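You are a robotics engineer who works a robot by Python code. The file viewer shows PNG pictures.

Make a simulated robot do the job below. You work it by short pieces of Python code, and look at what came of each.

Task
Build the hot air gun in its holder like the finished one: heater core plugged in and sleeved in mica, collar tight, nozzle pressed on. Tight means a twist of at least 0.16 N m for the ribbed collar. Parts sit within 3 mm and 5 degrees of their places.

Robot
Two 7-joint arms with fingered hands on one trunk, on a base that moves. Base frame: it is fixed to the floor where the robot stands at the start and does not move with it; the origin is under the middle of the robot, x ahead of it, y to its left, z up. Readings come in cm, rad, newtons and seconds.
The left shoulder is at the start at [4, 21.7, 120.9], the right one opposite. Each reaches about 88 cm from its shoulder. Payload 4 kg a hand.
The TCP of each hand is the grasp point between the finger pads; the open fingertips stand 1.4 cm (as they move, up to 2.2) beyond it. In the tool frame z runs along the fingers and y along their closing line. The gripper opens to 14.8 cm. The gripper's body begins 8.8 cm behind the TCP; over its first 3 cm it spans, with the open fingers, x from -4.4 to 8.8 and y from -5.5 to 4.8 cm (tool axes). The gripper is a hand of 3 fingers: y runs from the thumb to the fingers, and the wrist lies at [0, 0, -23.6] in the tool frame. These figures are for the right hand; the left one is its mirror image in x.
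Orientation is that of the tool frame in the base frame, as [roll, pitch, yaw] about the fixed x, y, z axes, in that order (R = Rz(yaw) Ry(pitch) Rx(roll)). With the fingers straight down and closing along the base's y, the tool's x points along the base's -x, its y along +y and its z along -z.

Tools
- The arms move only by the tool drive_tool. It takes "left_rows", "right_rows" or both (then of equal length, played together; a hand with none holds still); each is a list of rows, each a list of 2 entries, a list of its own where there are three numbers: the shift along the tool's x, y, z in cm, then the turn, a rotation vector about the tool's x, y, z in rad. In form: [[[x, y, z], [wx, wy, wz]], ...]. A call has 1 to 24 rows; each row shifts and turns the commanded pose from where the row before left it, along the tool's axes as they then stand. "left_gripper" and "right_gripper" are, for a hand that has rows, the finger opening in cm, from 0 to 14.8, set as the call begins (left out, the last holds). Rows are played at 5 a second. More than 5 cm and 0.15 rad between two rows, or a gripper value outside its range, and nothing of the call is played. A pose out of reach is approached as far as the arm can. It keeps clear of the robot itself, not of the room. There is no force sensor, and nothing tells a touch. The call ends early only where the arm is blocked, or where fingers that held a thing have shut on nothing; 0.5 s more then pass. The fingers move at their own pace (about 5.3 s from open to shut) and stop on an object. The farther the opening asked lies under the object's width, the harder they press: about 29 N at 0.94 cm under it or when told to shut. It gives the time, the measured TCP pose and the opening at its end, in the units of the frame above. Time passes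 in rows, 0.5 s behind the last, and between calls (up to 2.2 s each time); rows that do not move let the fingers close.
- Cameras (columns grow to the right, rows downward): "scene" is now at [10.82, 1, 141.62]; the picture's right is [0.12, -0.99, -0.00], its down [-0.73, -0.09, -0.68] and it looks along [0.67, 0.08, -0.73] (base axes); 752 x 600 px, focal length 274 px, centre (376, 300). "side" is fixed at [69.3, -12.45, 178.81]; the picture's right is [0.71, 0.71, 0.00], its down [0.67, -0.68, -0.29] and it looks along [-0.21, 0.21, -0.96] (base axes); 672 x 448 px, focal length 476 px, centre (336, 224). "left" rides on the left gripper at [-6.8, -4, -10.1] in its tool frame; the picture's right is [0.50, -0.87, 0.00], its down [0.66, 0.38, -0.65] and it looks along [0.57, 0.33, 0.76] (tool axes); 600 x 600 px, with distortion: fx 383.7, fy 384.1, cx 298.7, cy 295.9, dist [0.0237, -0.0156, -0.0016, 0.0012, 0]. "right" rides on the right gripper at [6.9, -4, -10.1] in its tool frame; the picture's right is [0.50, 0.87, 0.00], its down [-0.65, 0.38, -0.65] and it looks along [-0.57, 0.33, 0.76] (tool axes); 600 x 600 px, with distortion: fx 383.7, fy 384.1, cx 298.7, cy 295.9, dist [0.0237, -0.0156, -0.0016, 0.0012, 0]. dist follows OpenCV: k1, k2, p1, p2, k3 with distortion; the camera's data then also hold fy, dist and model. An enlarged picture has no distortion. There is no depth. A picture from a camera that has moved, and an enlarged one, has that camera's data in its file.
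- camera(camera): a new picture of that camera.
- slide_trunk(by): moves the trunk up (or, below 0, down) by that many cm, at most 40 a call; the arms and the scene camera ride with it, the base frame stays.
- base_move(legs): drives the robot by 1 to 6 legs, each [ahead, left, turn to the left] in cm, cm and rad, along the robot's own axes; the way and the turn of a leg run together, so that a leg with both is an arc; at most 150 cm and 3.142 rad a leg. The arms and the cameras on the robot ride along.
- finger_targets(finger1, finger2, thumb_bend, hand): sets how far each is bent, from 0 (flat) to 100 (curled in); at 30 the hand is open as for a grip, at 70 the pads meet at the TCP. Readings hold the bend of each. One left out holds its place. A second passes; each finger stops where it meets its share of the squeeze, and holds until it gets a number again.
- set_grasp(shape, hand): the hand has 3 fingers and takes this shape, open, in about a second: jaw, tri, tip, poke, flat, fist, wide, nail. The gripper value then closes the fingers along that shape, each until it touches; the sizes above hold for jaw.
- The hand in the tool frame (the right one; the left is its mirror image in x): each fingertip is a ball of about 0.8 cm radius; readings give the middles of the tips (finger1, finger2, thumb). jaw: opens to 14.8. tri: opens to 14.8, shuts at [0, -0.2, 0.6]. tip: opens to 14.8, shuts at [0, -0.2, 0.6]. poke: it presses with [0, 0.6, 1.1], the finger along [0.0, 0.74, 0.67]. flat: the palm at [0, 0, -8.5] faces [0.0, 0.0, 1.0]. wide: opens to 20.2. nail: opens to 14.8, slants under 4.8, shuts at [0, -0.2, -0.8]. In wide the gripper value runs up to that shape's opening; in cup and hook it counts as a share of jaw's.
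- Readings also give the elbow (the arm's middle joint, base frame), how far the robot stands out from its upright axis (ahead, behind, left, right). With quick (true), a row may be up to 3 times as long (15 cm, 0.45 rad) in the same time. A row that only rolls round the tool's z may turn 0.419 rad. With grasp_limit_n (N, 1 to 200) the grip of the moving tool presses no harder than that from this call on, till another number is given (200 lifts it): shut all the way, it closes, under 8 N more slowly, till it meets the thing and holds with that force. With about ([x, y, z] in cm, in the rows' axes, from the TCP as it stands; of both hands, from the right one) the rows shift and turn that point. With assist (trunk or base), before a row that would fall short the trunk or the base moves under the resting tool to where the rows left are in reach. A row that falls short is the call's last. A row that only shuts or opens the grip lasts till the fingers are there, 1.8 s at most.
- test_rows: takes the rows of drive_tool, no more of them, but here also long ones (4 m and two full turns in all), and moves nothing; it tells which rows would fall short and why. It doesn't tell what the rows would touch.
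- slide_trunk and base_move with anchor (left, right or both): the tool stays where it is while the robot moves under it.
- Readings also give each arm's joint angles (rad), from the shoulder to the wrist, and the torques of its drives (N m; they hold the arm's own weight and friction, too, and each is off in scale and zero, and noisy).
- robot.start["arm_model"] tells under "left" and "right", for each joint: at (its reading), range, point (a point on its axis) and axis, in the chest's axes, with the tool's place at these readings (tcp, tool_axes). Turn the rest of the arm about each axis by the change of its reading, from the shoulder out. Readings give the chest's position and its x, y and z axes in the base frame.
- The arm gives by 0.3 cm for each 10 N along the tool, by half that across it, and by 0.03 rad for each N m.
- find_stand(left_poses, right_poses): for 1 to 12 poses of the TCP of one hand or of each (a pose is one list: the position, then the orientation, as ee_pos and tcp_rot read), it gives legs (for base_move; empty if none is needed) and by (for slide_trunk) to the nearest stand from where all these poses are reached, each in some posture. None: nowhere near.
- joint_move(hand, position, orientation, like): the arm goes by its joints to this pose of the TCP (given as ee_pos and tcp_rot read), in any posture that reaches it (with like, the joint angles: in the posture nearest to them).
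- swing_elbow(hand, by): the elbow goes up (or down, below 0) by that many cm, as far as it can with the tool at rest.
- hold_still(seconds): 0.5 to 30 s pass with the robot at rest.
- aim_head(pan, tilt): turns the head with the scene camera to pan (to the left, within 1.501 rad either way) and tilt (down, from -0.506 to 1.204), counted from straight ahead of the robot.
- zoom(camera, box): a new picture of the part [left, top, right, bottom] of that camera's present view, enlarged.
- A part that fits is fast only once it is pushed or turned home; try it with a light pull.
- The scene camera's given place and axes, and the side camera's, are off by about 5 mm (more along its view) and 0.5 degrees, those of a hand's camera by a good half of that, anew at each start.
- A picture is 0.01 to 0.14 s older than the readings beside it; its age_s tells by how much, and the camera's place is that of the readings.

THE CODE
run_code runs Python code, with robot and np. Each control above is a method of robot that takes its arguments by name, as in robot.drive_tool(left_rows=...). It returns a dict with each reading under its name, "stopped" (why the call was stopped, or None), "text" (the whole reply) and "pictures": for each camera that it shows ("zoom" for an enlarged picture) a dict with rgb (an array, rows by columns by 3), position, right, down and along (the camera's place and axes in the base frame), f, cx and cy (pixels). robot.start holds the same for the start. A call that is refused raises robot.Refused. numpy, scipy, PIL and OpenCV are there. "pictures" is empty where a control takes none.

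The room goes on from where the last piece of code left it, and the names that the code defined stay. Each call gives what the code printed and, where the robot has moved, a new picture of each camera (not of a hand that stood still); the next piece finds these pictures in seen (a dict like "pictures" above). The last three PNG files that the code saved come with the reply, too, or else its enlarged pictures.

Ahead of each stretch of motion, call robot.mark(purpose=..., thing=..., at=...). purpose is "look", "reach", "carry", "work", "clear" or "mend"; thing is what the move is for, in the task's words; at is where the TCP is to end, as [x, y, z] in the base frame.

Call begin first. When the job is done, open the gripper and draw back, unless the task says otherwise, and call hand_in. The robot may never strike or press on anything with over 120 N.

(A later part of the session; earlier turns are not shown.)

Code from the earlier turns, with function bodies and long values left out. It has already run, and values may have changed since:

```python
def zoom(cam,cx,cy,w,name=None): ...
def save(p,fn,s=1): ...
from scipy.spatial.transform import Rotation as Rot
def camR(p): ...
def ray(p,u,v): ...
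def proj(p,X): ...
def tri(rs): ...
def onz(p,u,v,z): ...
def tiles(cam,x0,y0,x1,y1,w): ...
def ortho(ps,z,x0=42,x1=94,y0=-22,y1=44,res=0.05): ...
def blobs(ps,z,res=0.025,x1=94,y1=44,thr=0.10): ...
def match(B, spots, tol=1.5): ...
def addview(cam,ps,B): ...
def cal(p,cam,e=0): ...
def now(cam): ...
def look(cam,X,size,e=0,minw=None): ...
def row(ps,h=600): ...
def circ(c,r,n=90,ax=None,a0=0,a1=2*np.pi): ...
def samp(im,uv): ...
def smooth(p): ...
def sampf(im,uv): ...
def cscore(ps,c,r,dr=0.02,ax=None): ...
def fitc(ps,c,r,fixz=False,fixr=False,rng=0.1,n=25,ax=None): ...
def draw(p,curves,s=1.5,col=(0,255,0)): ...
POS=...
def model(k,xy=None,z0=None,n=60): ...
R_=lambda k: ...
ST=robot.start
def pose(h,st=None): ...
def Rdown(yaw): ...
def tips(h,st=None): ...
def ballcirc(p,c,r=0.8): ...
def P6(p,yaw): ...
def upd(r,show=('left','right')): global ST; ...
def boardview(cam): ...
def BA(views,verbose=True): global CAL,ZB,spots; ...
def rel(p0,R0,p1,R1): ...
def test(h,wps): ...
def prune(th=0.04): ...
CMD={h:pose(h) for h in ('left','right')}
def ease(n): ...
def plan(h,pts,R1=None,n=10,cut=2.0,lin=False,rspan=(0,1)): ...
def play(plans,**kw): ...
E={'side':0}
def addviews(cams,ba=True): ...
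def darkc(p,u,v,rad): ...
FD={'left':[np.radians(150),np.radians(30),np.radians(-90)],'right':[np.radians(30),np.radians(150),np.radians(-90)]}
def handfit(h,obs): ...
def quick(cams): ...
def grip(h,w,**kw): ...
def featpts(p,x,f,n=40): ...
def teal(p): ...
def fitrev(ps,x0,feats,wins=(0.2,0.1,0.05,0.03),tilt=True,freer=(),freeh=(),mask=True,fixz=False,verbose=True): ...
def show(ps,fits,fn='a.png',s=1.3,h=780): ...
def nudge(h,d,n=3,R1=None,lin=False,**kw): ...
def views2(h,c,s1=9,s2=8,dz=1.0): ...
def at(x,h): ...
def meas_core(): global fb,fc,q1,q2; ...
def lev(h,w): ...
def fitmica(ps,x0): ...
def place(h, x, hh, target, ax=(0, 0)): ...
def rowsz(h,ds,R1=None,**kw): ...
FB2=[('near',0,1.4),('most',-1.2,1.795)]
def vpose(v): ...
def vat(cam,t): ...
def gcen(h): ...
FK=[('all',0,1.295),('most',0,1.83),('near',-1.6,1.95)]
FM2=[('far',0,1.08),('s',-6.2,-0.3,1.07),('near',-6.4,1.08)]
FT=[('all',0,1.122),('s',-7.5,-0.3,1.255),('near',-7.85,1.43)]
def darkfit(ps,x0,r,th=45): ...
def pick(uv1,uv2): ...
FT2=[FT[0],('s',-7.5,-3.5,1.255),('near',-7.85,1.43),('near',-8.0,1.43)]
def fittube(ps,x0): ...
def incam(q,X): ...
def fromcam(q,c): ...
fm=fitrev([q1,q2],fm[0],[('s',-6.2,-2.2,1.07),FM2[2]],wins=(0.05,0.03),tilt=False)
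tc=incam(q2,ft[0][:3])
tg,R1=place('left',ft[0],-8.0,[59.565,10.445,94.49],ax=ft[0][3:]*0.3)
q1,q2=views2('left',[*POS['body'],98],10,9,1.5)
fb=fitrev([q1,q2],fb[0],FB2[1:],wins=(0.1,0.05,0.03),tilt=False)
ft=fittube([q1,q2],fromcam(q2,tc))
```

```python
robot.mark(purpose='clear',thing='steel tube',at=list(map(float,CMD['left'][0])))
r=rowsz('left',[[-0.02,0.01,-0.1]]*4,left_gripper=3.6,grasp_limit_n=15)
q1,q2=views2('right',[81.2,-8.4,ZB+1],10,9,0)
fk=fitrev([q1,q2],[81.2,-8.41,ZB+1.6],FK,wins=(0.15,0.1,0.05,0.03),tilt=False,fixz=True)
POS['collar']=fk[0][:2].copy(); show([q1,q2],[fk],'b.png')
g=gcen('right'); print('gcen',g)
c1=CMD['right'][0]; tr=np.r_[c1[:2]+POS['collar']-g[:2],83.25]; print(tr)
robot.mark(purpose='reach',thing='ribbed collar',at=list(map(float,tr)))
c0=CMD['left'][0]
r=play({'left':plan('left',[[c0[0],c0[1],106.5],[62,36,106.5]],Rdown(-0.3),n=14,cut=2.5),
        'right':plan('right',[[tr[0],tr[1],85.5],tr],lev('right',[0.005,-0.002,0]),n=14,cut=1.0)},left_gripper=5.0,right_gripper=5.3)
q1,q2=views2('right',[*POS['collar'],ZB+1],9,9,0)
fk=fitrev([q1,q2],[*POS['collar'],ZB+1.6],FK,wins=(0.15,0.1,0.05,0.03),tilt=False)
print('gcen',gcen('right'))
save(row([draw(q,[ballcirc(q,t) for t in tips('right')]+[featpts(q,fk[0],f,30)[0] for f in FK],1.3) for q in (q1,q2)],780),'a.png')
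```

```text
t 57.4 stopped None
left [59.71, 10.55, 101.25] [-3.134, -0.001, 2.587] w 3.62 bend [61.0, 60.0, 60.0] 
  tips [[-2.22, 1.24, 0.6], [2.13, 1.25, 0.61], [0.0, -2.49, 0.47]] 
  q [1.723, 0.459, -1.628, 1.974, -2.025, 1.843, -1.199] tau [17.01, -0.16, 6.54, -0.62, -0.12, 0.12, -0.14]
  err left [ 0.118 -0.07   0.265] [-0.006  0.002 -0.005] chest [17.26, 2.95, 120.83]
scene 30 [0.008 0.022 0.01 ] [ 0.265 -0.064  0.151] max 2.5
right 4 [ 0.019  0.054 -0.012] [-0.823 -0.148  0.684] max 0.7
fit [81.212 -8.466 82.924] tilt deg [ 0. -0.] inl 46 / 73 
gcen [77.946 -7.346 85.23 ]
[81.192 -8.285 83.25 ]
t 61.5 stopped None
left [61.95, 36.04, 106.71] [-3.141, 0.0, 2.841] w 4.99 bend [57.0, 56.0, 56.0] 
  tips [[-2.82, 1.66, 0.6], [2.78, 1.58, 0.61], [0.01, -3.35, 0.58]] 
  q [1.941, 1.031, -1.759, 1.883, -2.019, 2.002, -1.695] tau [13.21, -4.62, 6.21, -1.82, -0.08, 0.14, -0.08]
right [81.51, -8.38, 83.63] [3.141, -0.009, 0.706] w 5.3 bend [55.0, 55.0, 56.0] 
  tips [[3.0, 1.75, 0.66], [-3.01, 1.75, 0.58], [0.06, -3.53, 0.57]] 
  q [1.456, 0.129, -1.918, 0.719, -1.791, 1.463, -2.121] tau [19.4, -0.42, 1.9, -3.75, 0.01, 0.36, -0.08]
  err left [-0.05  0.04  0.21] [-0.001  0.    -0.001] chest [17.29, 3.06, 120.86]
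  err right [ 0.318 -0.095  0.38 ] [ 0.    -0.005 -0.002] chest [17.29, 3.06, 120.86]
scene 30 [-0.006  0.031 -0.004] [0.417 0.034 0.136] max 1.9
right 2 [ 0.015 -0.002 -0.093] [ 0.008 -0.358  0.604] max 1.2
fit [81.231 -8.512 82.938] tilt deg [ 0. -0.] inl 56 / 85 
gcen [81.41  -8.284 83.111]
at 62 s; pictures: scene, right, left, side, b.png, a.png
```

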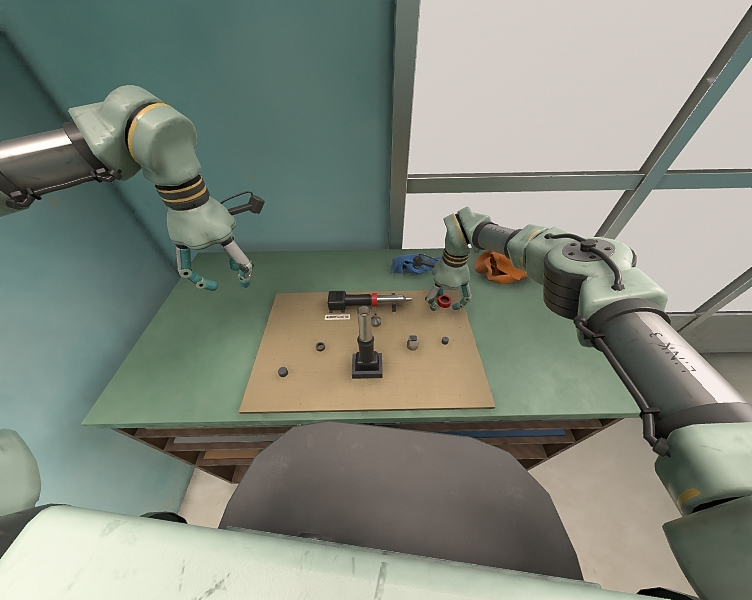

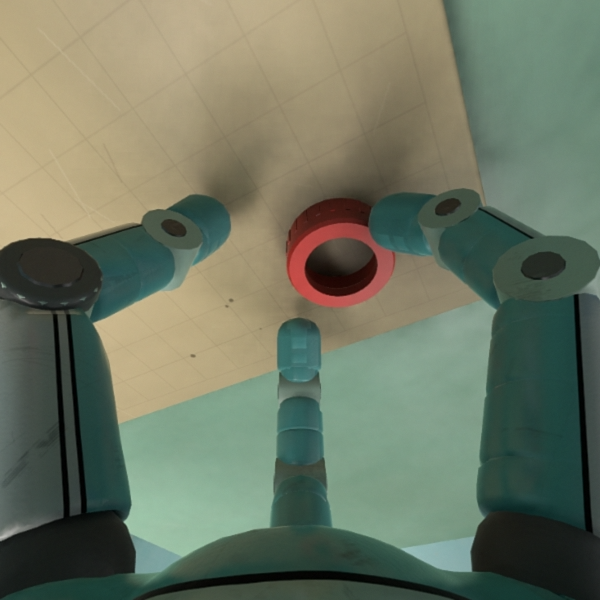

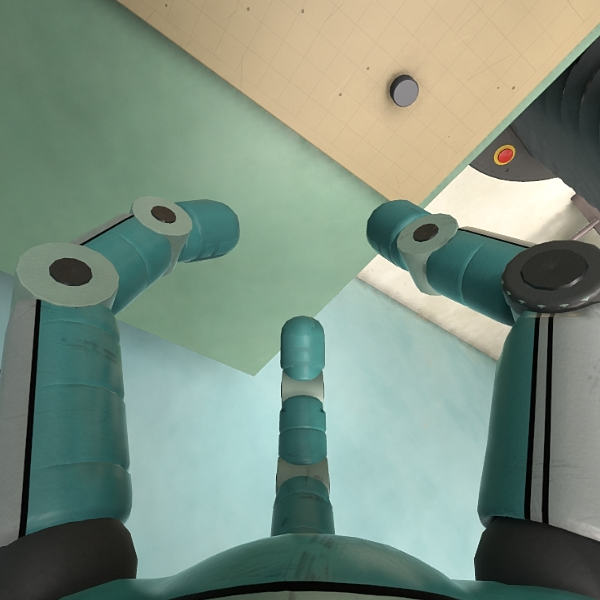

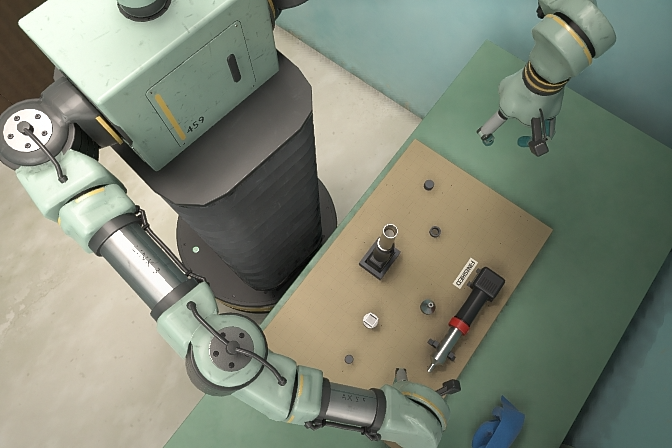

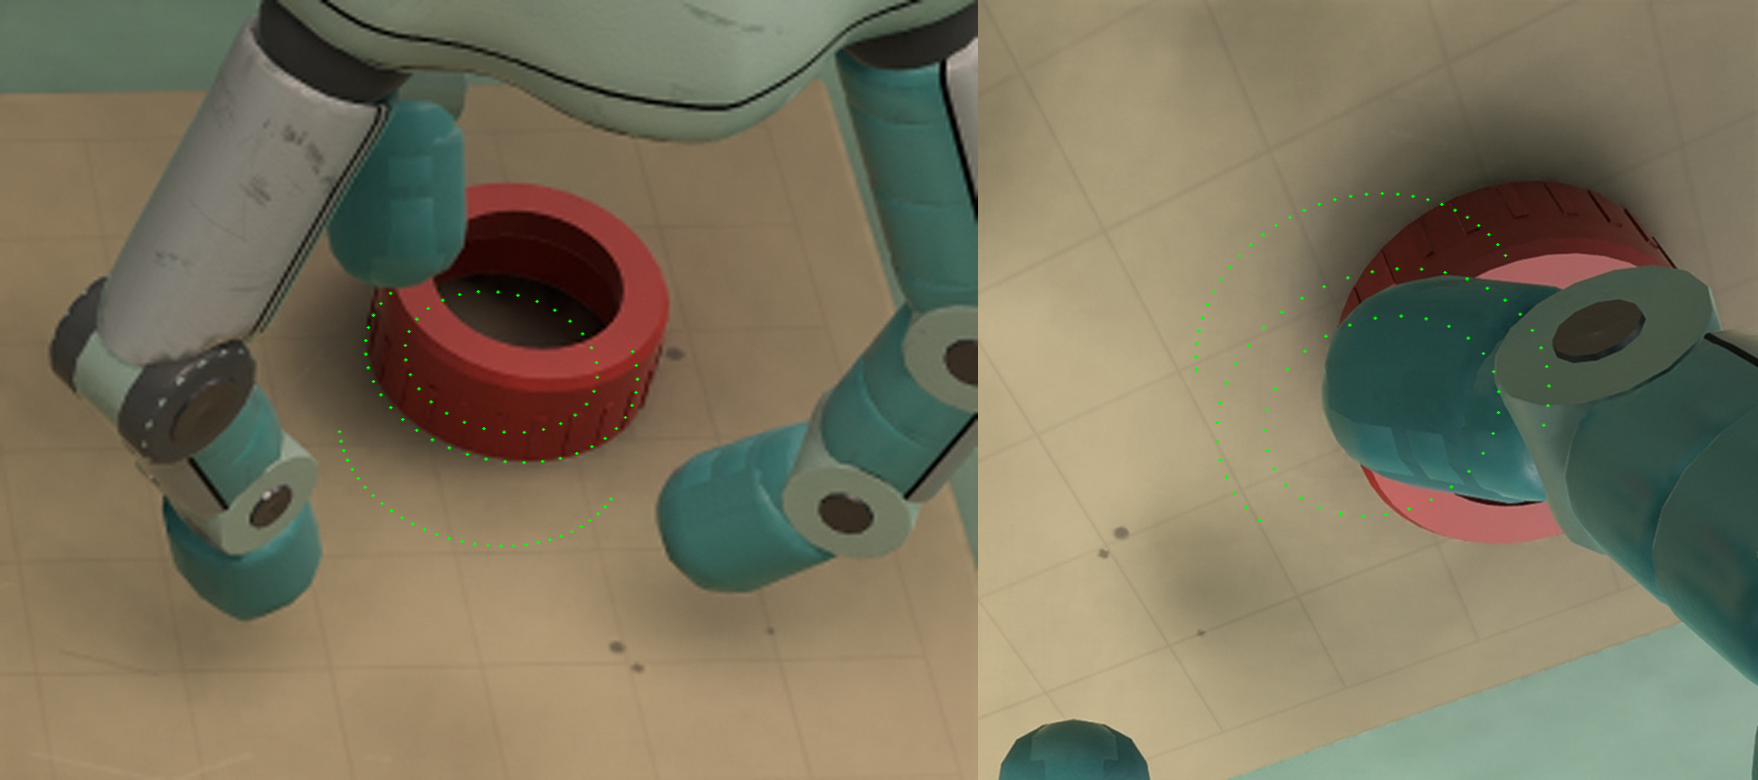

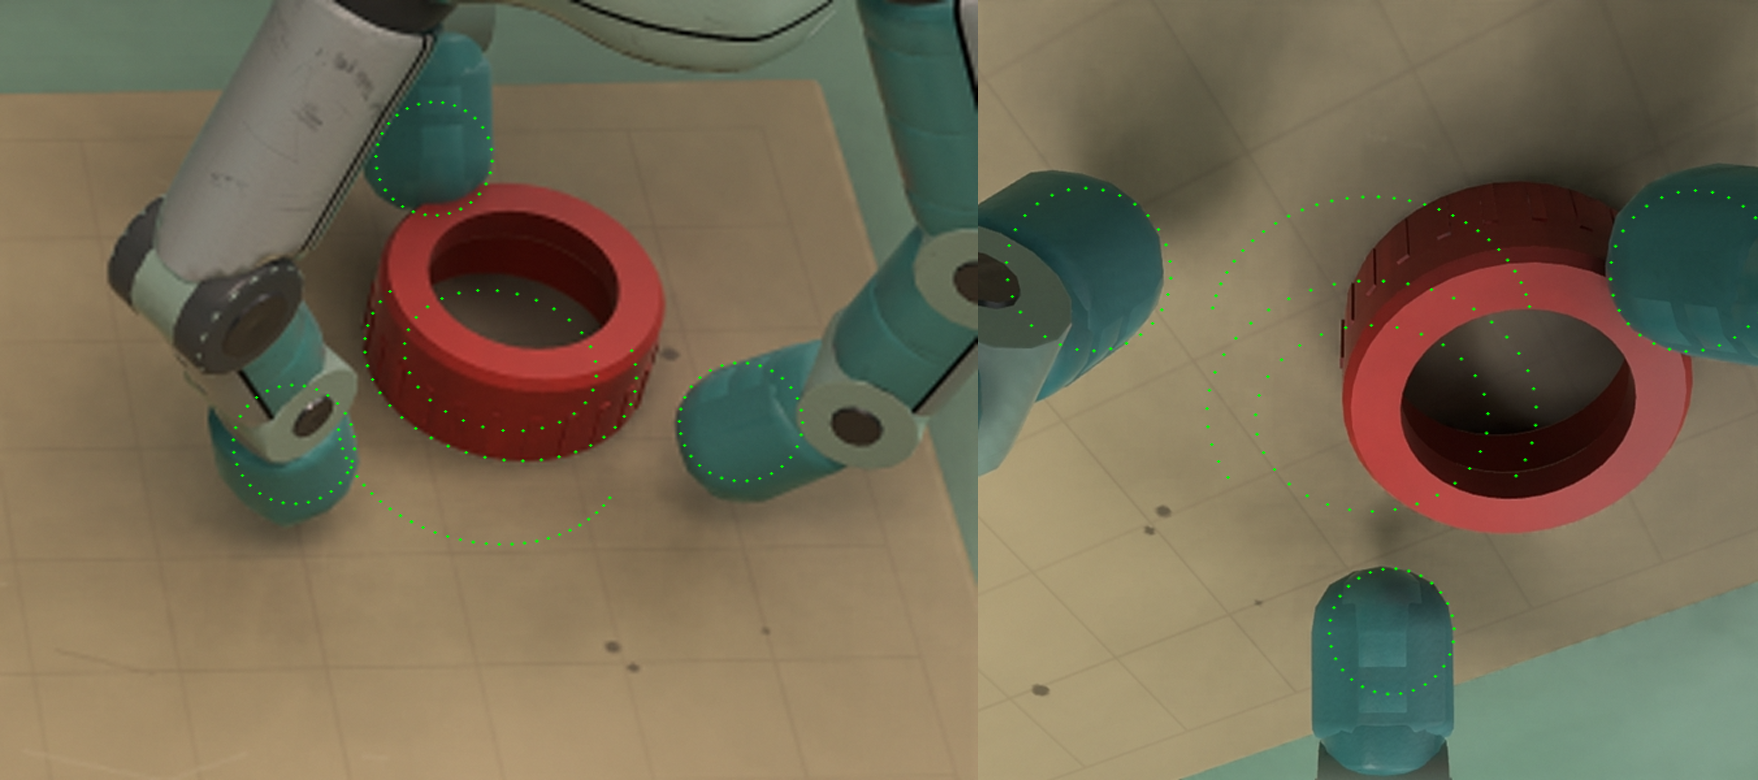

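```python
x0=pick((524,280),(1518,403)); print(x0)
fk=fitrev([q1,q2],x0[0],FK,wins=(0.15,0.1,0.05,0.03),freer=(1,2))
POS['collar']=fk[0][:2].copy(); show([q1,q2],[fk],'a.png')
test('right',[([*POS['collar'],83.8],3.85),([*POS['collar'],82.6],3.85)])
test('right',[([POS['collar'][0]+1,POS['collar'][1],82.6],3.85)])
AM=robot.start['arm_model']
def fkin(h,q,st=None):
    st=ST if st is None else st; m=AM[h]; T=np.eye(4); pts=[];axs=[]
    for a,p,ax,qq in zip(m['at'],m['point'],m['axis'],q):
        p=np.array(p);ax=np.array(ax)/np.linalg.norm(ax); pts.append(T[:3,:3]@p+T[:3,3]); axs.append(T[:3,:3]@ax)
        R=Rot.from_rotvec(ax*(qq-a)).as_matrix(); M=np.eye(4);M[:3,:3]=R;M[:3,3]=p-R@p; T=T@M
    C=np.array(st['chest axes']).T; o=np.array(st['chest position'])
    return o+C@(T[:3,:3]@m['tcp']+T[:3,3]),np.array(pts)@C.T+o,np.array(axs)@C.T
for q4 in (0.719,0.6,0.5,0.4,0.2,0.04):
    q=list(ST['right_joint angles']); q[3]=q4; t,pts,axs=fkin('right',q); print(q4,np.linalg.norm(pts[5]-pts[1]))
print(fkin('right',ST['right_joint angles'])[:2])
```

```text
(array([82.843, -8.921, 82.822]), [0.029, 0.029])
fit [82.813 -8.91  82.902] tilt deg [0.003 0.089] inl 219 / 228 [['all', 0.0, 1.295], ['most', 0.0, 1.849], ['near', -1.6, 1.947]]
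every row is in reach
right fingertips at the last pose, as now bent (base frame): [[85.9, -8.2, 81.8], [81.3, -12.2, 81.8], [80.2, -6.3, 81.8]]
right hand would fall short: row 1 (row 1: the arm is stretched; short by 0.7 cm and 0.0 rad; the last pose is in reach with the trunk moved by -5.0 cm; with assist the robot looks for a place from which the rows are in reach)
right fingertips at the last pose, as now bent (base frame): [[86.9, -8.2, 81.8], [82.3, -12.2, 81.8], [81.2, -6.3, 81.8]]
0.719 62.38642777034702
0.6 63.263334778047785
0.5 63.83062710574785
0.4 64.24141316591505
0.2 64.58954486547337
0.04 64.41179784306198
(array([81.067, -8.377, 83.934]), array([[ 20.722, -11.62 , 120.956],
       [ 20.723, -18.64 , 120.966],
       [ 31.517, -20.047, 119.724],
       [ 56.95 , -20.532, 115.763],
       [ 65.789, -18.299, 113.507],
       [ 80.795,  -8.533, 107.503],
       [ 80.854,  -8.497, 102.003]]))
at 62 s; pictures: scene, side, a.png
```

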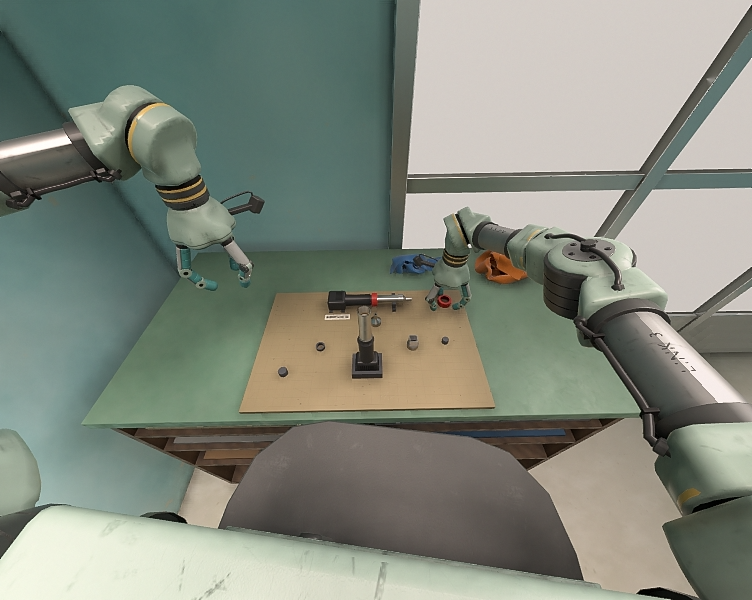

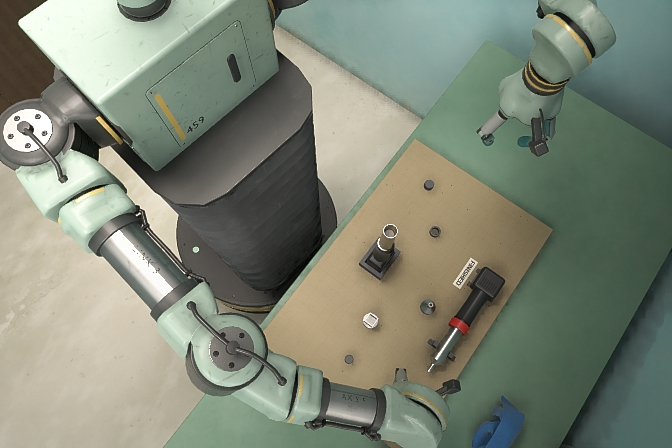

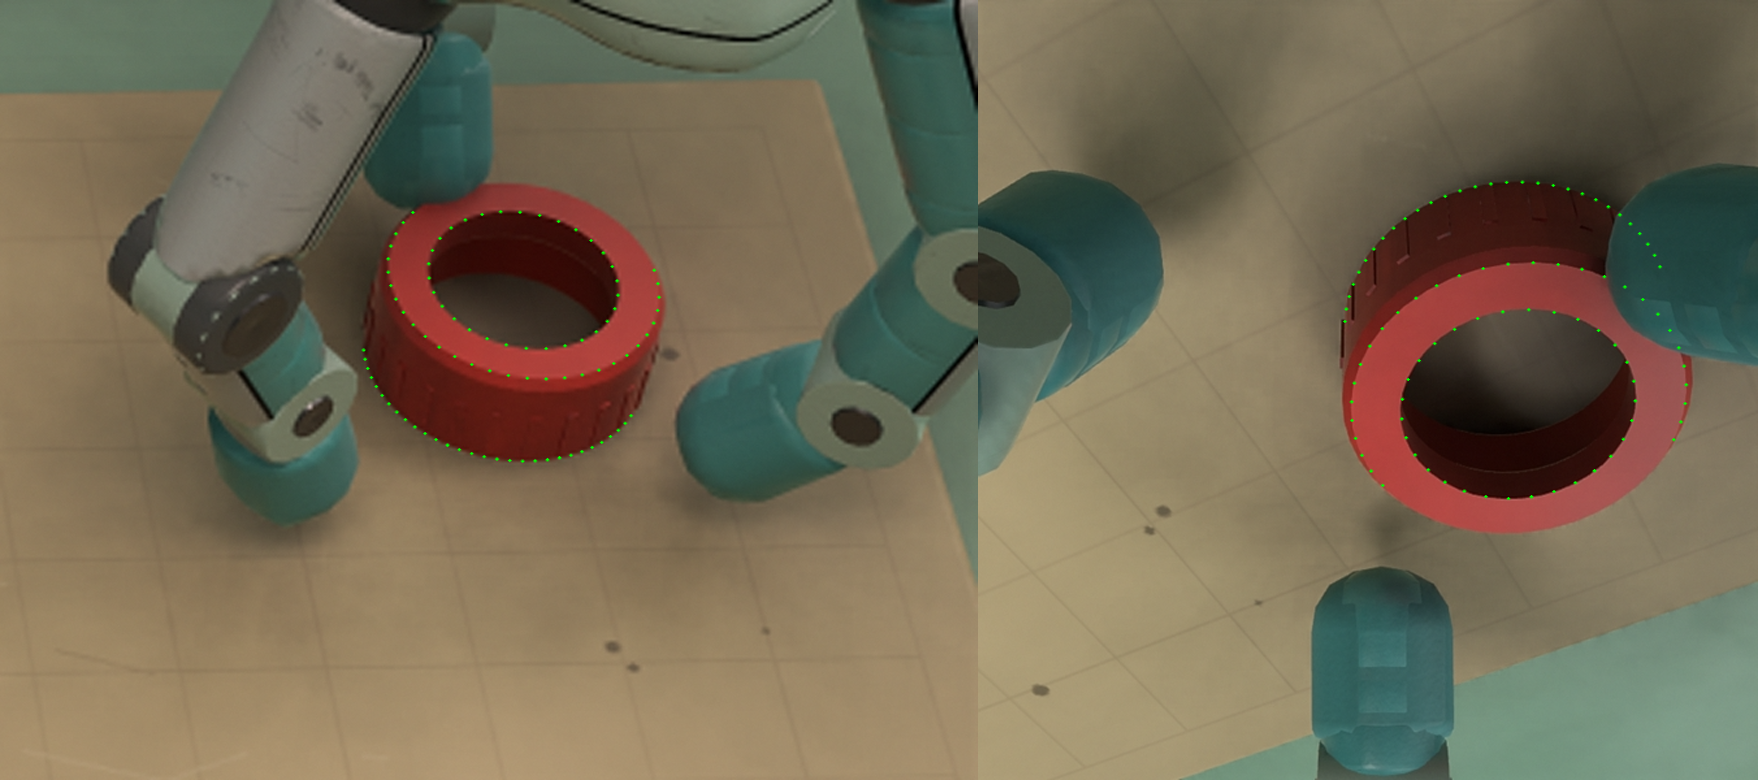

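```python
quick(['left'])
def profile(h,cam,f,e):
    p,R=pose(h); a=FD[h][f]; er=R@[np.cos(a),np.sin(a),0]; t=tips(h)[f]
    q=look(cam,t,5,e)
    cur=[ballcirc(q,t)]+[np.array([p+er*x+R[:,2]*z for x in np.linspace(2,5,31)]) for z in (0,1,1.5,2)]
    return draw(q,cur,1)
save(row([profile('left','scene',1,E['scene']),profile('left','scene',2,E['scene']),profile('left','left',1,E['left'])]),'a.png')
```

```text
left 8 [ 0.106 -0.003  0.006] [-0.228  1.121  1.652] max 1.3
at 62 s; pictures: none, as the robot has not moved
```

View /workdir/runs/start0/a.png

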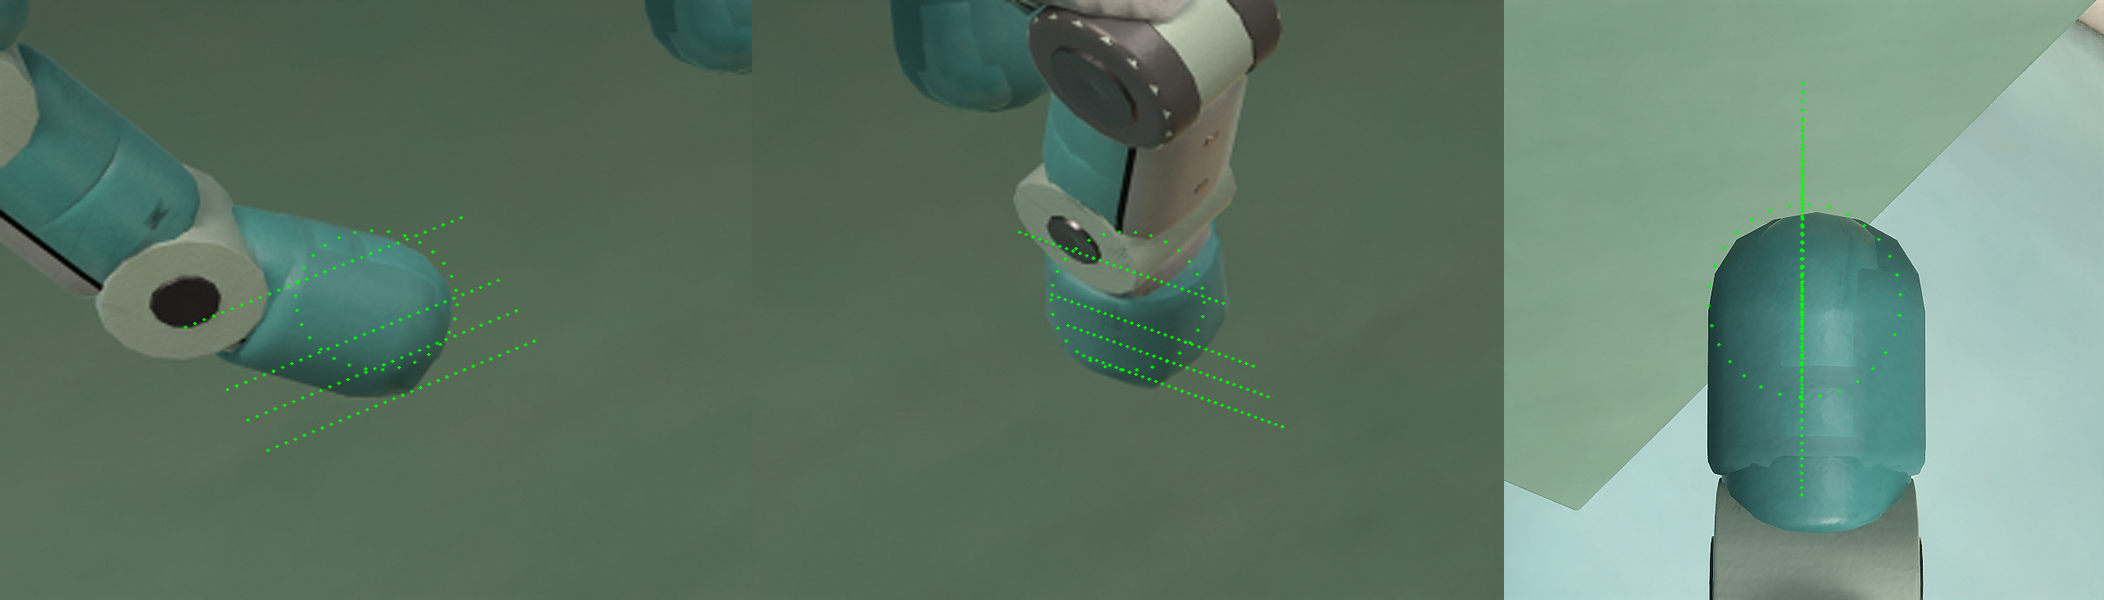

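```python
tr=np.array([82.71,-8.74,82.78]); c0=CMD['right'][0]
robot.mark(purpose='mend',thing='ribbed collar',at=list(map(float,tr)))
r=play({'right':plan('right',[c0+[0.3,0.05,0.45],[tr[0],tr[1],83.5],tr],n=9,cut=0.5)})
q1,q2=views2('right',[*POS['collar'],ZB+1],9,9,0)
FK=[('all',0,1.295),('most',0,1.85),('near',-1.6,1.947)]
fk=fitrev([q1,q2],[*POS['collar'],ZB+1.6],FK,wins=(0.15,0.1,0.05,0.03),tilt=False)
print('gcen',gcen('right'))
save(row([draw(q,[ballcirc(q,t) for t in tips('right')]+[featpts(q,fk[0],f,30)[0] for f in FK],1.3) for q in (q1,q2)],780),'a.png')
```

```text
t 63.9 stopped None
right [82.96, -8.85, 82.93] [-3.139, -0.006, 0.705] w 5.29 bend [56.0, 55.0, 56.0] 
  tips [[3.0, 1.75, 0.66], [-3.01, 1.75, 0.58], [0.06, -3.53, 0.57]] 
  q [1.412, 0.028, -1.916, 0.438, -1.756, 1.51, -2.314] tau [21.32, -1.66, 1.41, -4.51, -0.06, 0.0, -0.14]
  err right [ 0.25 -0.11  0.15] [ 0.001 -0.001 -0.003] chest [17.31, 3.05, 120.86]
scene 30 [ 0.009 -0.036 -0.003] [-0.452 -0.114 -0.105] max 2.0
right 2 [-0.074 -0.016  0.07 ] [ 0.461 -0.019  0.59 ] max 0.9
fit [82.728 -9.069 82.803] tilt deg [-0.  0.] inl 139 / 164 
gcen [83.033 -8.794 82.463]
at 64 s; pictures: scene, right, side, a.png
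```

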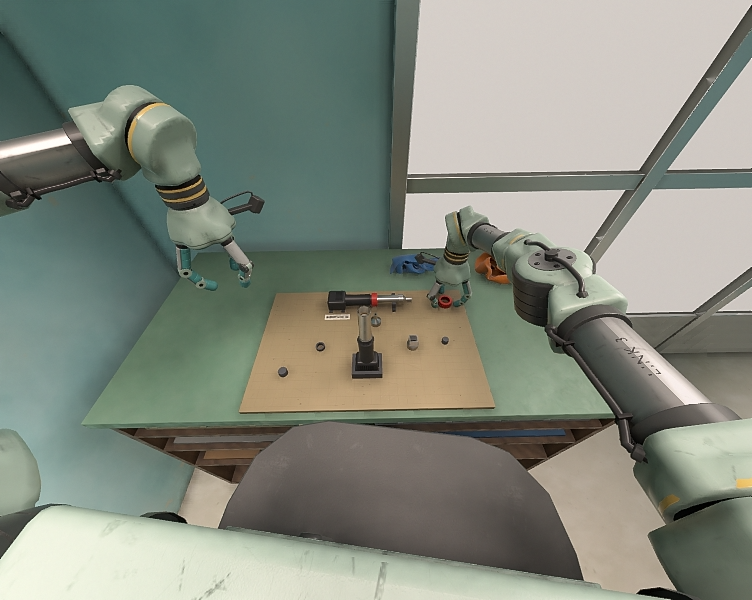

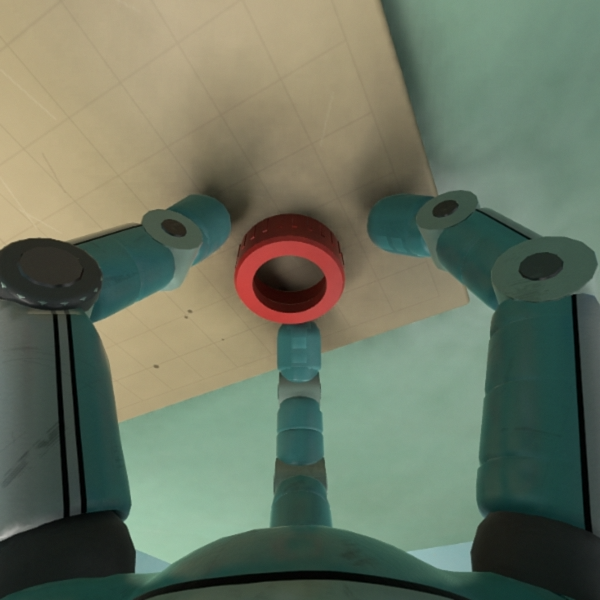

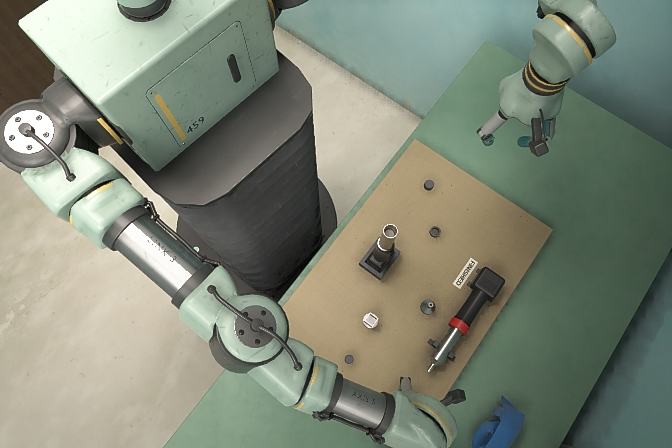

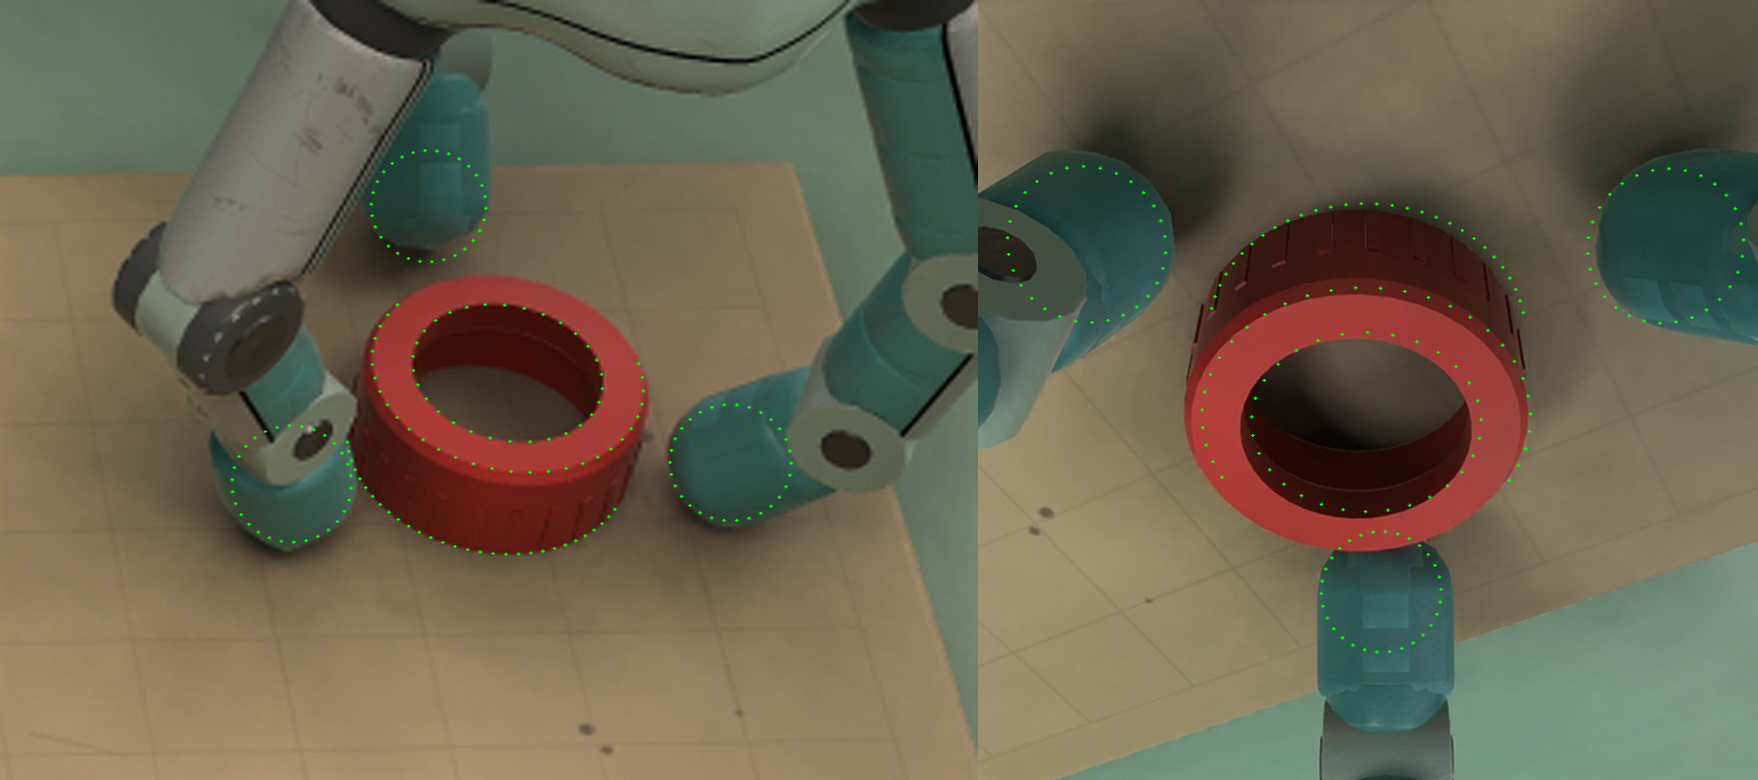

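```python
fk=fitrev([q1,q2],[82.61,-9.04,ZB+1.6],FK,wins=(0.08,0.05,0.03),tilt=False)
d=fk[0][:2]-gcen('right')[:2]; print(d)
robot.mark(purpose='reach',thing='ribbed collar',at=list(map(float,CMD['right'][0]+[*d,0])))
r=nudge('right',[d[0]*0.9,d[1]*0.9,0],2,right_gripper=4.6)
q1,q2=views2('right',[*fk[0][:2],ZB+1],9,9,0)
fk=fitrev([q1,q2],fk[0],FK,wins=(0.1,0.05,0.03),tilt=False)
print('gcen',gcen('right'))
show([q1,q2],[fk])
```

```text
fit [82.619 -9.041 82.92 ] tilt deg [0. 0.] inl 226 / 237 
[-0.415 -0.247]
t 65.7 stopped None
right [82.35, -8.94, 83.0] [-3.139, -0.006, 0.705] w 4.6 bend [58.0, 58.0, 57.0] 
  tips [[2.67, 1.52, 0.64], [-2.61, 1.49, 0.6], [0.08, -3.09, 0.6]] 
  q [1.431, 0.089, -1.92, 0.583, -1.77, 1.482, -2.222] tau [21.91, -0.61, 2.09, -3.85, -0.12, -0.01, -0.06]
  err right [0.013 0.022 0.22 ] [ 0.001 -0.001 -0.003] chest [17.3, 3.03, 120.86]
scene 30 [0.002 0.01  0.008] [ 0.104 -0.127  0.102] max 1.9
right 2 [-0.062  0.023 -0.058] [-0.17  -0.645  0.279] max 0.8
fit [82.645 -8.913 82.901] tilt deg [-0.  0.] inl 222 / 232 
gcen [82.362 -9.016 82.525]
at 66 s; pictures: scene, right, side, a.png
```

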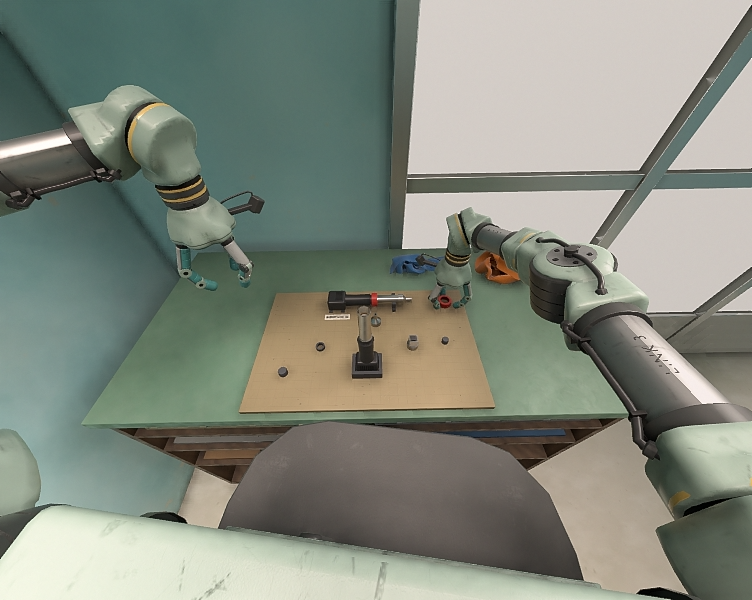

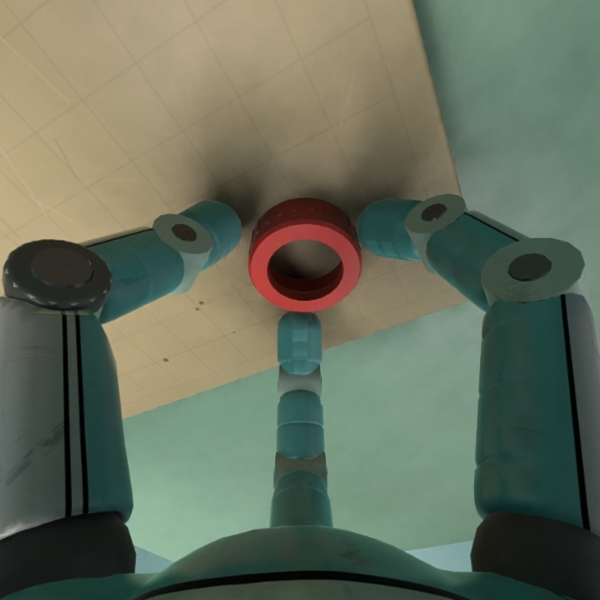

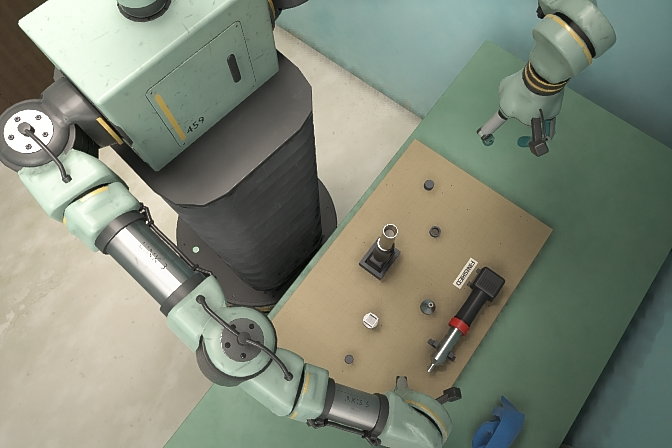

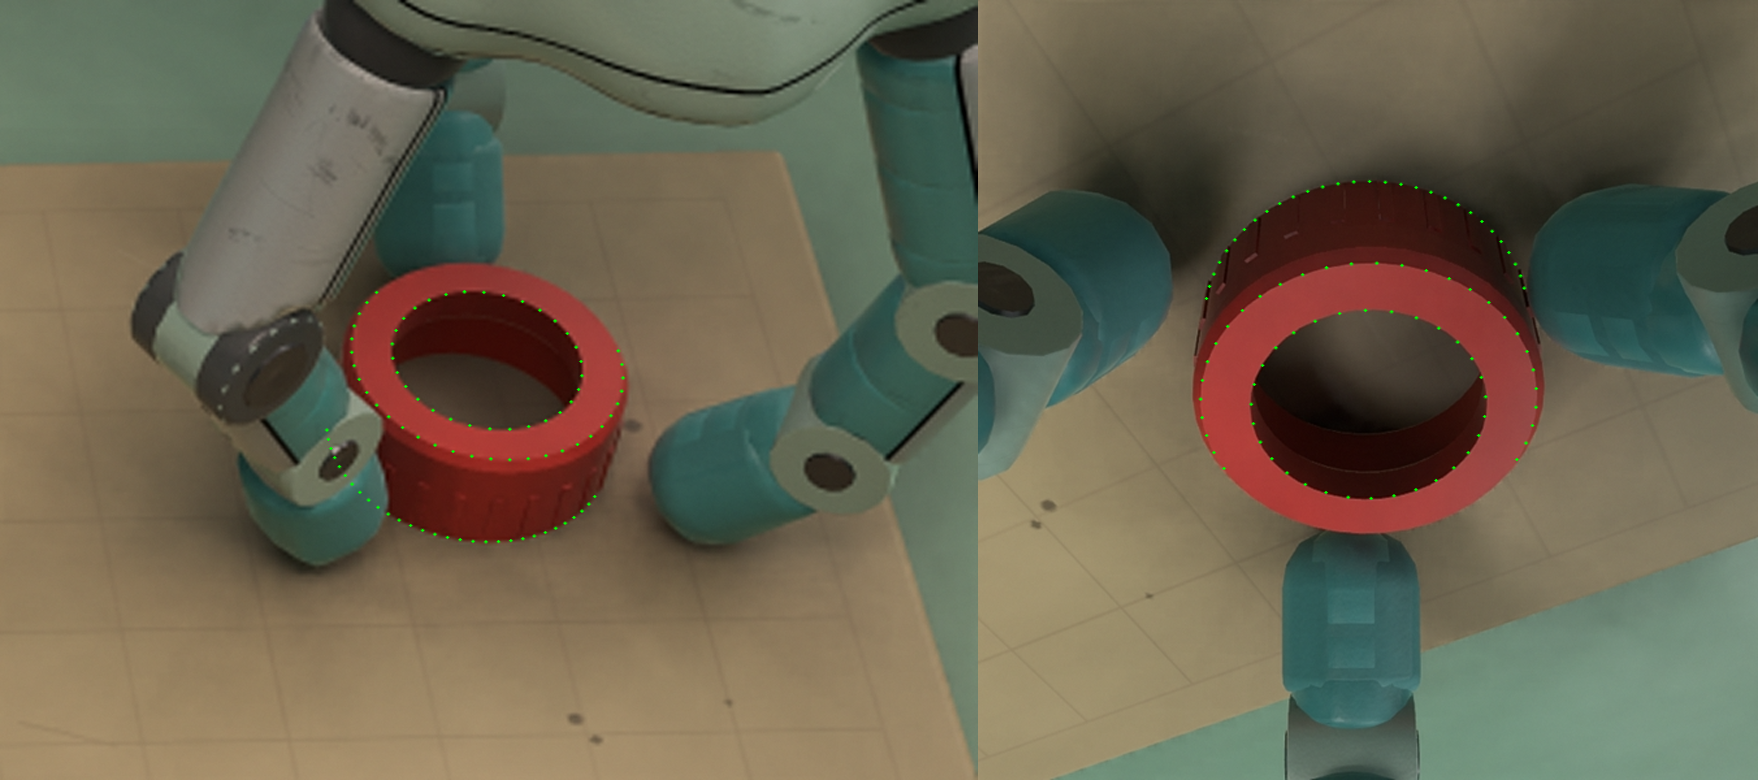

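```python
r=rowsz('right',[[0.1,0.05,-0.05]]*4,right_gripper=0.0,grasp_limit_n=15)
q1,q2=views2('right',[*fk[0][:2],ZB+1],9,9,0)
g=gcen('right'); print('gcen',g)
fk=fitrev([q1,q2],[*g[:2],ZB+1.7],FK,wins=(0.2,0.1,0.05,0.03))
show([q1,q2],[fk])
```

```text
t 66.8 stopped None
right [82.41, -9.18, 82.99] [-3.139, -0.006, 0.705] w 3.49 bend [61.0, 63.0, 61.0] 
  tips [[2.27, 1.33, 0.52], [-1.88, 1.11, 0.48], [0.0, -2.42, 0.52]] 
  q [1.428, 0.08, -1.918, 0.56, -1.768, 1.485, -2.238] tau [21.41, -1.29, 2.02, -4.06, -0.06, 0.0, -0.08]
  err right [-0.027 -0.268  0.26 ] [ 0.001 -0.001 -0.003] chest [17.32, 3.05, 120.86]
scene 30 [ 0.015 -0.007 -0.013] [-0.11  -0.082 -0.057] max 1.8
right 2 [-0.02   0.021  0.016] [-0.135  0.015 -0.199] max 0.3
gcen [82.491 -9.025 82.507]
fit [82.692 -8.895 82.936] tilt deg [0.189 1.066] inl 183 / 199
at 67 s; pictures: scene, right, side, a.png
```

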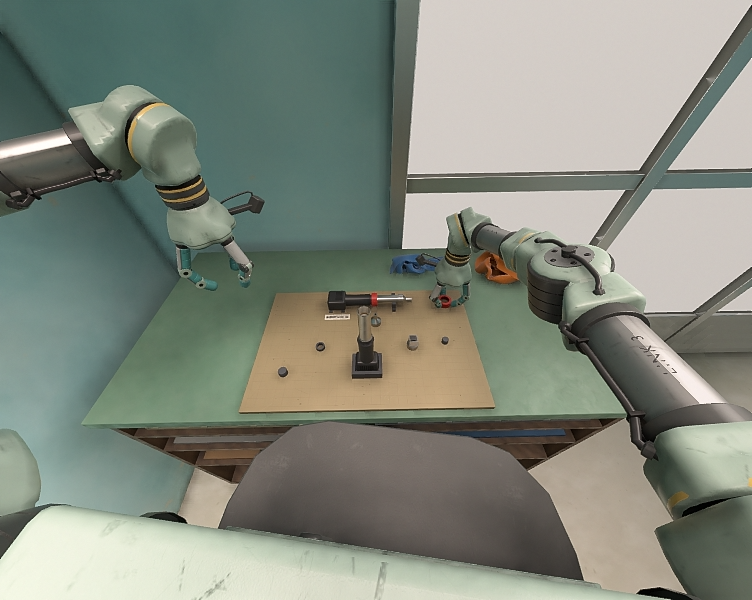

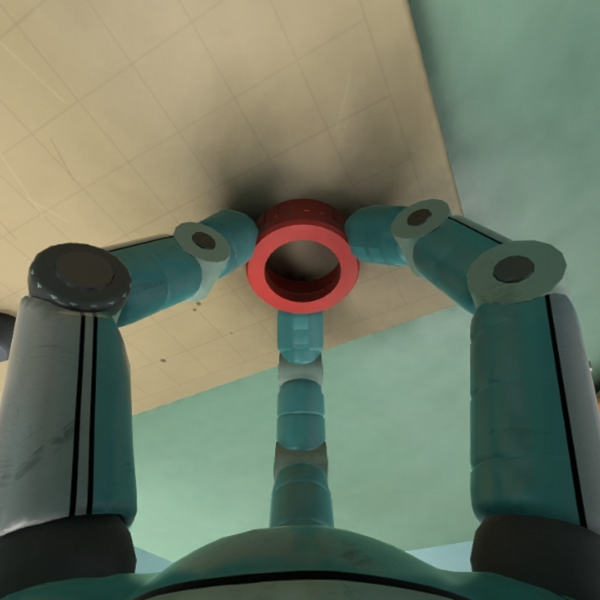

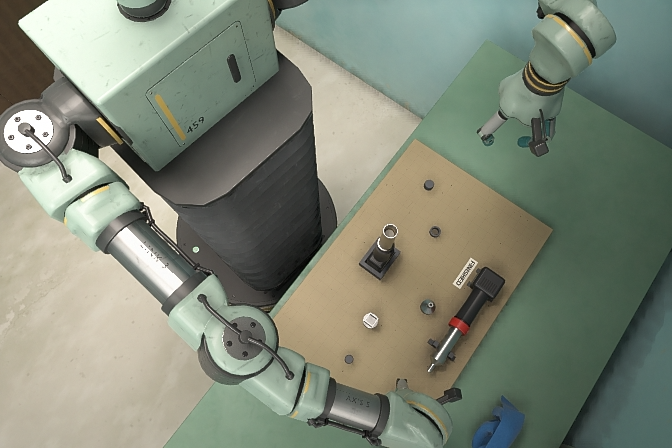

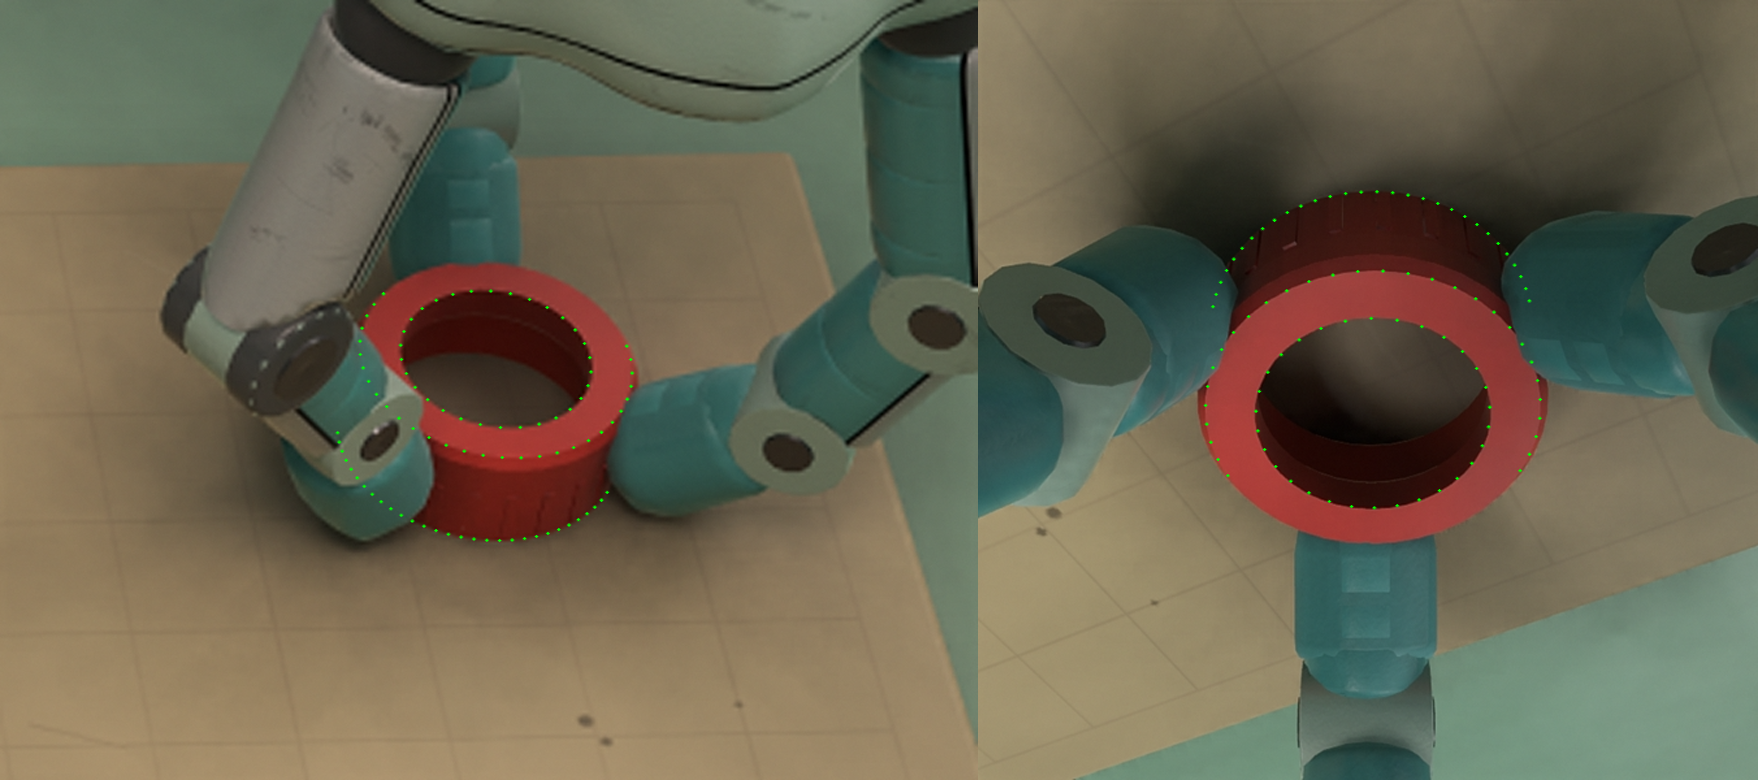

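```python
kc=incam(q2,fk[0][:3])
qa=look('scene',[*POS['body'],98],10,E['scene']); qb=look('side',[*POS['body'],98],7)
fb=fitrev([qa,qb],fb[0],FB2[1:],wins=(0.1,0.05,0.03),tilt=False)
ft=fittube([qa,qb],fb[0][:3]+[0,0,8]); print('tube gap',at(ft[0],-8)-fb[0][:3]); show([qa,qb],[fb,ft],'b.png')
assert np.linalg.norm(at(ft[0],-8)-fb[0][:3])<0.2
tg,R1=place('right',fk[0],-1.6,ft[0][:3]+[0,0,0.8]); c0=CMD['right'][0]; print(tg)
robot.mark(purpose='carry',thing='ribbed collar',at=list(map(float,tg)))
r=play({'right':plan('right',[[c0[0]-1.0,c0[1],92],[70,2,tg[2]+2],tg+[0,0,2],tg],R1,n=22,cut=6)})
q1,q2=views2('right',[*POS['body'],102],10,9,1.5)
fk=fitrev([q1,q2],fromcam(q2,kc),FK,wins=(0.2,0.1,0.05,0.03))
FT3=[('s',-7.5,-1.5,1.255),('near',-7.85,1.43),('near',-8.0,1.43)]
ft2=fitrev([q1,q2],ft[0],FT3,wins=(0.05,0.03),fixz=True)
print('offset',at(fk[0],-1.6)-ft2[0][:3])
show([q1,q2],[fk,ft2])
```

```text
fit [59.58  10.462 94.476] tilt deg [-0.  0.] inl 78 / 79 
fit [ 59.578  10.44  102.5  ] tilt deg [-0.08  0.08] inl 230 / 301 
tube gap [ 0.009 -0.033  0.024]
[ 59.323  10.422 104.688]
t 72.5 stopped None
right [59.28, 10.37, 104.75] [-3.13, -0.016, 0.706] w 3.45 bend [61.0, 62.0, 61.0] 
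  tips [[2.15, 1.31, 0.5], [-2.0, 1.1, 0.66], [0.0, -2.42, 0.52]] 
  q [1.876, 0.061, -1.702, 1.667, -1.799, 1.696, -1.225] tau [16.91, 0.35, 5.04, -4.62, -0.04, 0.0, -0.17]
  err right [-0.043 -0.052  0.062] [-0.004  0.001 -0.002] chest [17.15, 3.21, 120.87]
scene 30 [-0.009  0.008 -0.011] [ 0.106  0.087 -0.119] max 1.6
right 11 [-0.022 -0.02  -0.146] [ 1.149 -0.327  2.433] max 1.8
fit [ 59.494  10.473 104.832] tilt deg [-0.482 -0.576] inl 188 / 202 
fit [ 59.581  10.429 102.5  ] tilt deg [ 0.016 -0.057] inl 135 / 180 
offset [-0.073  0.06   0.732]
at 73 s; pictures: scene, right, side, a.png
```

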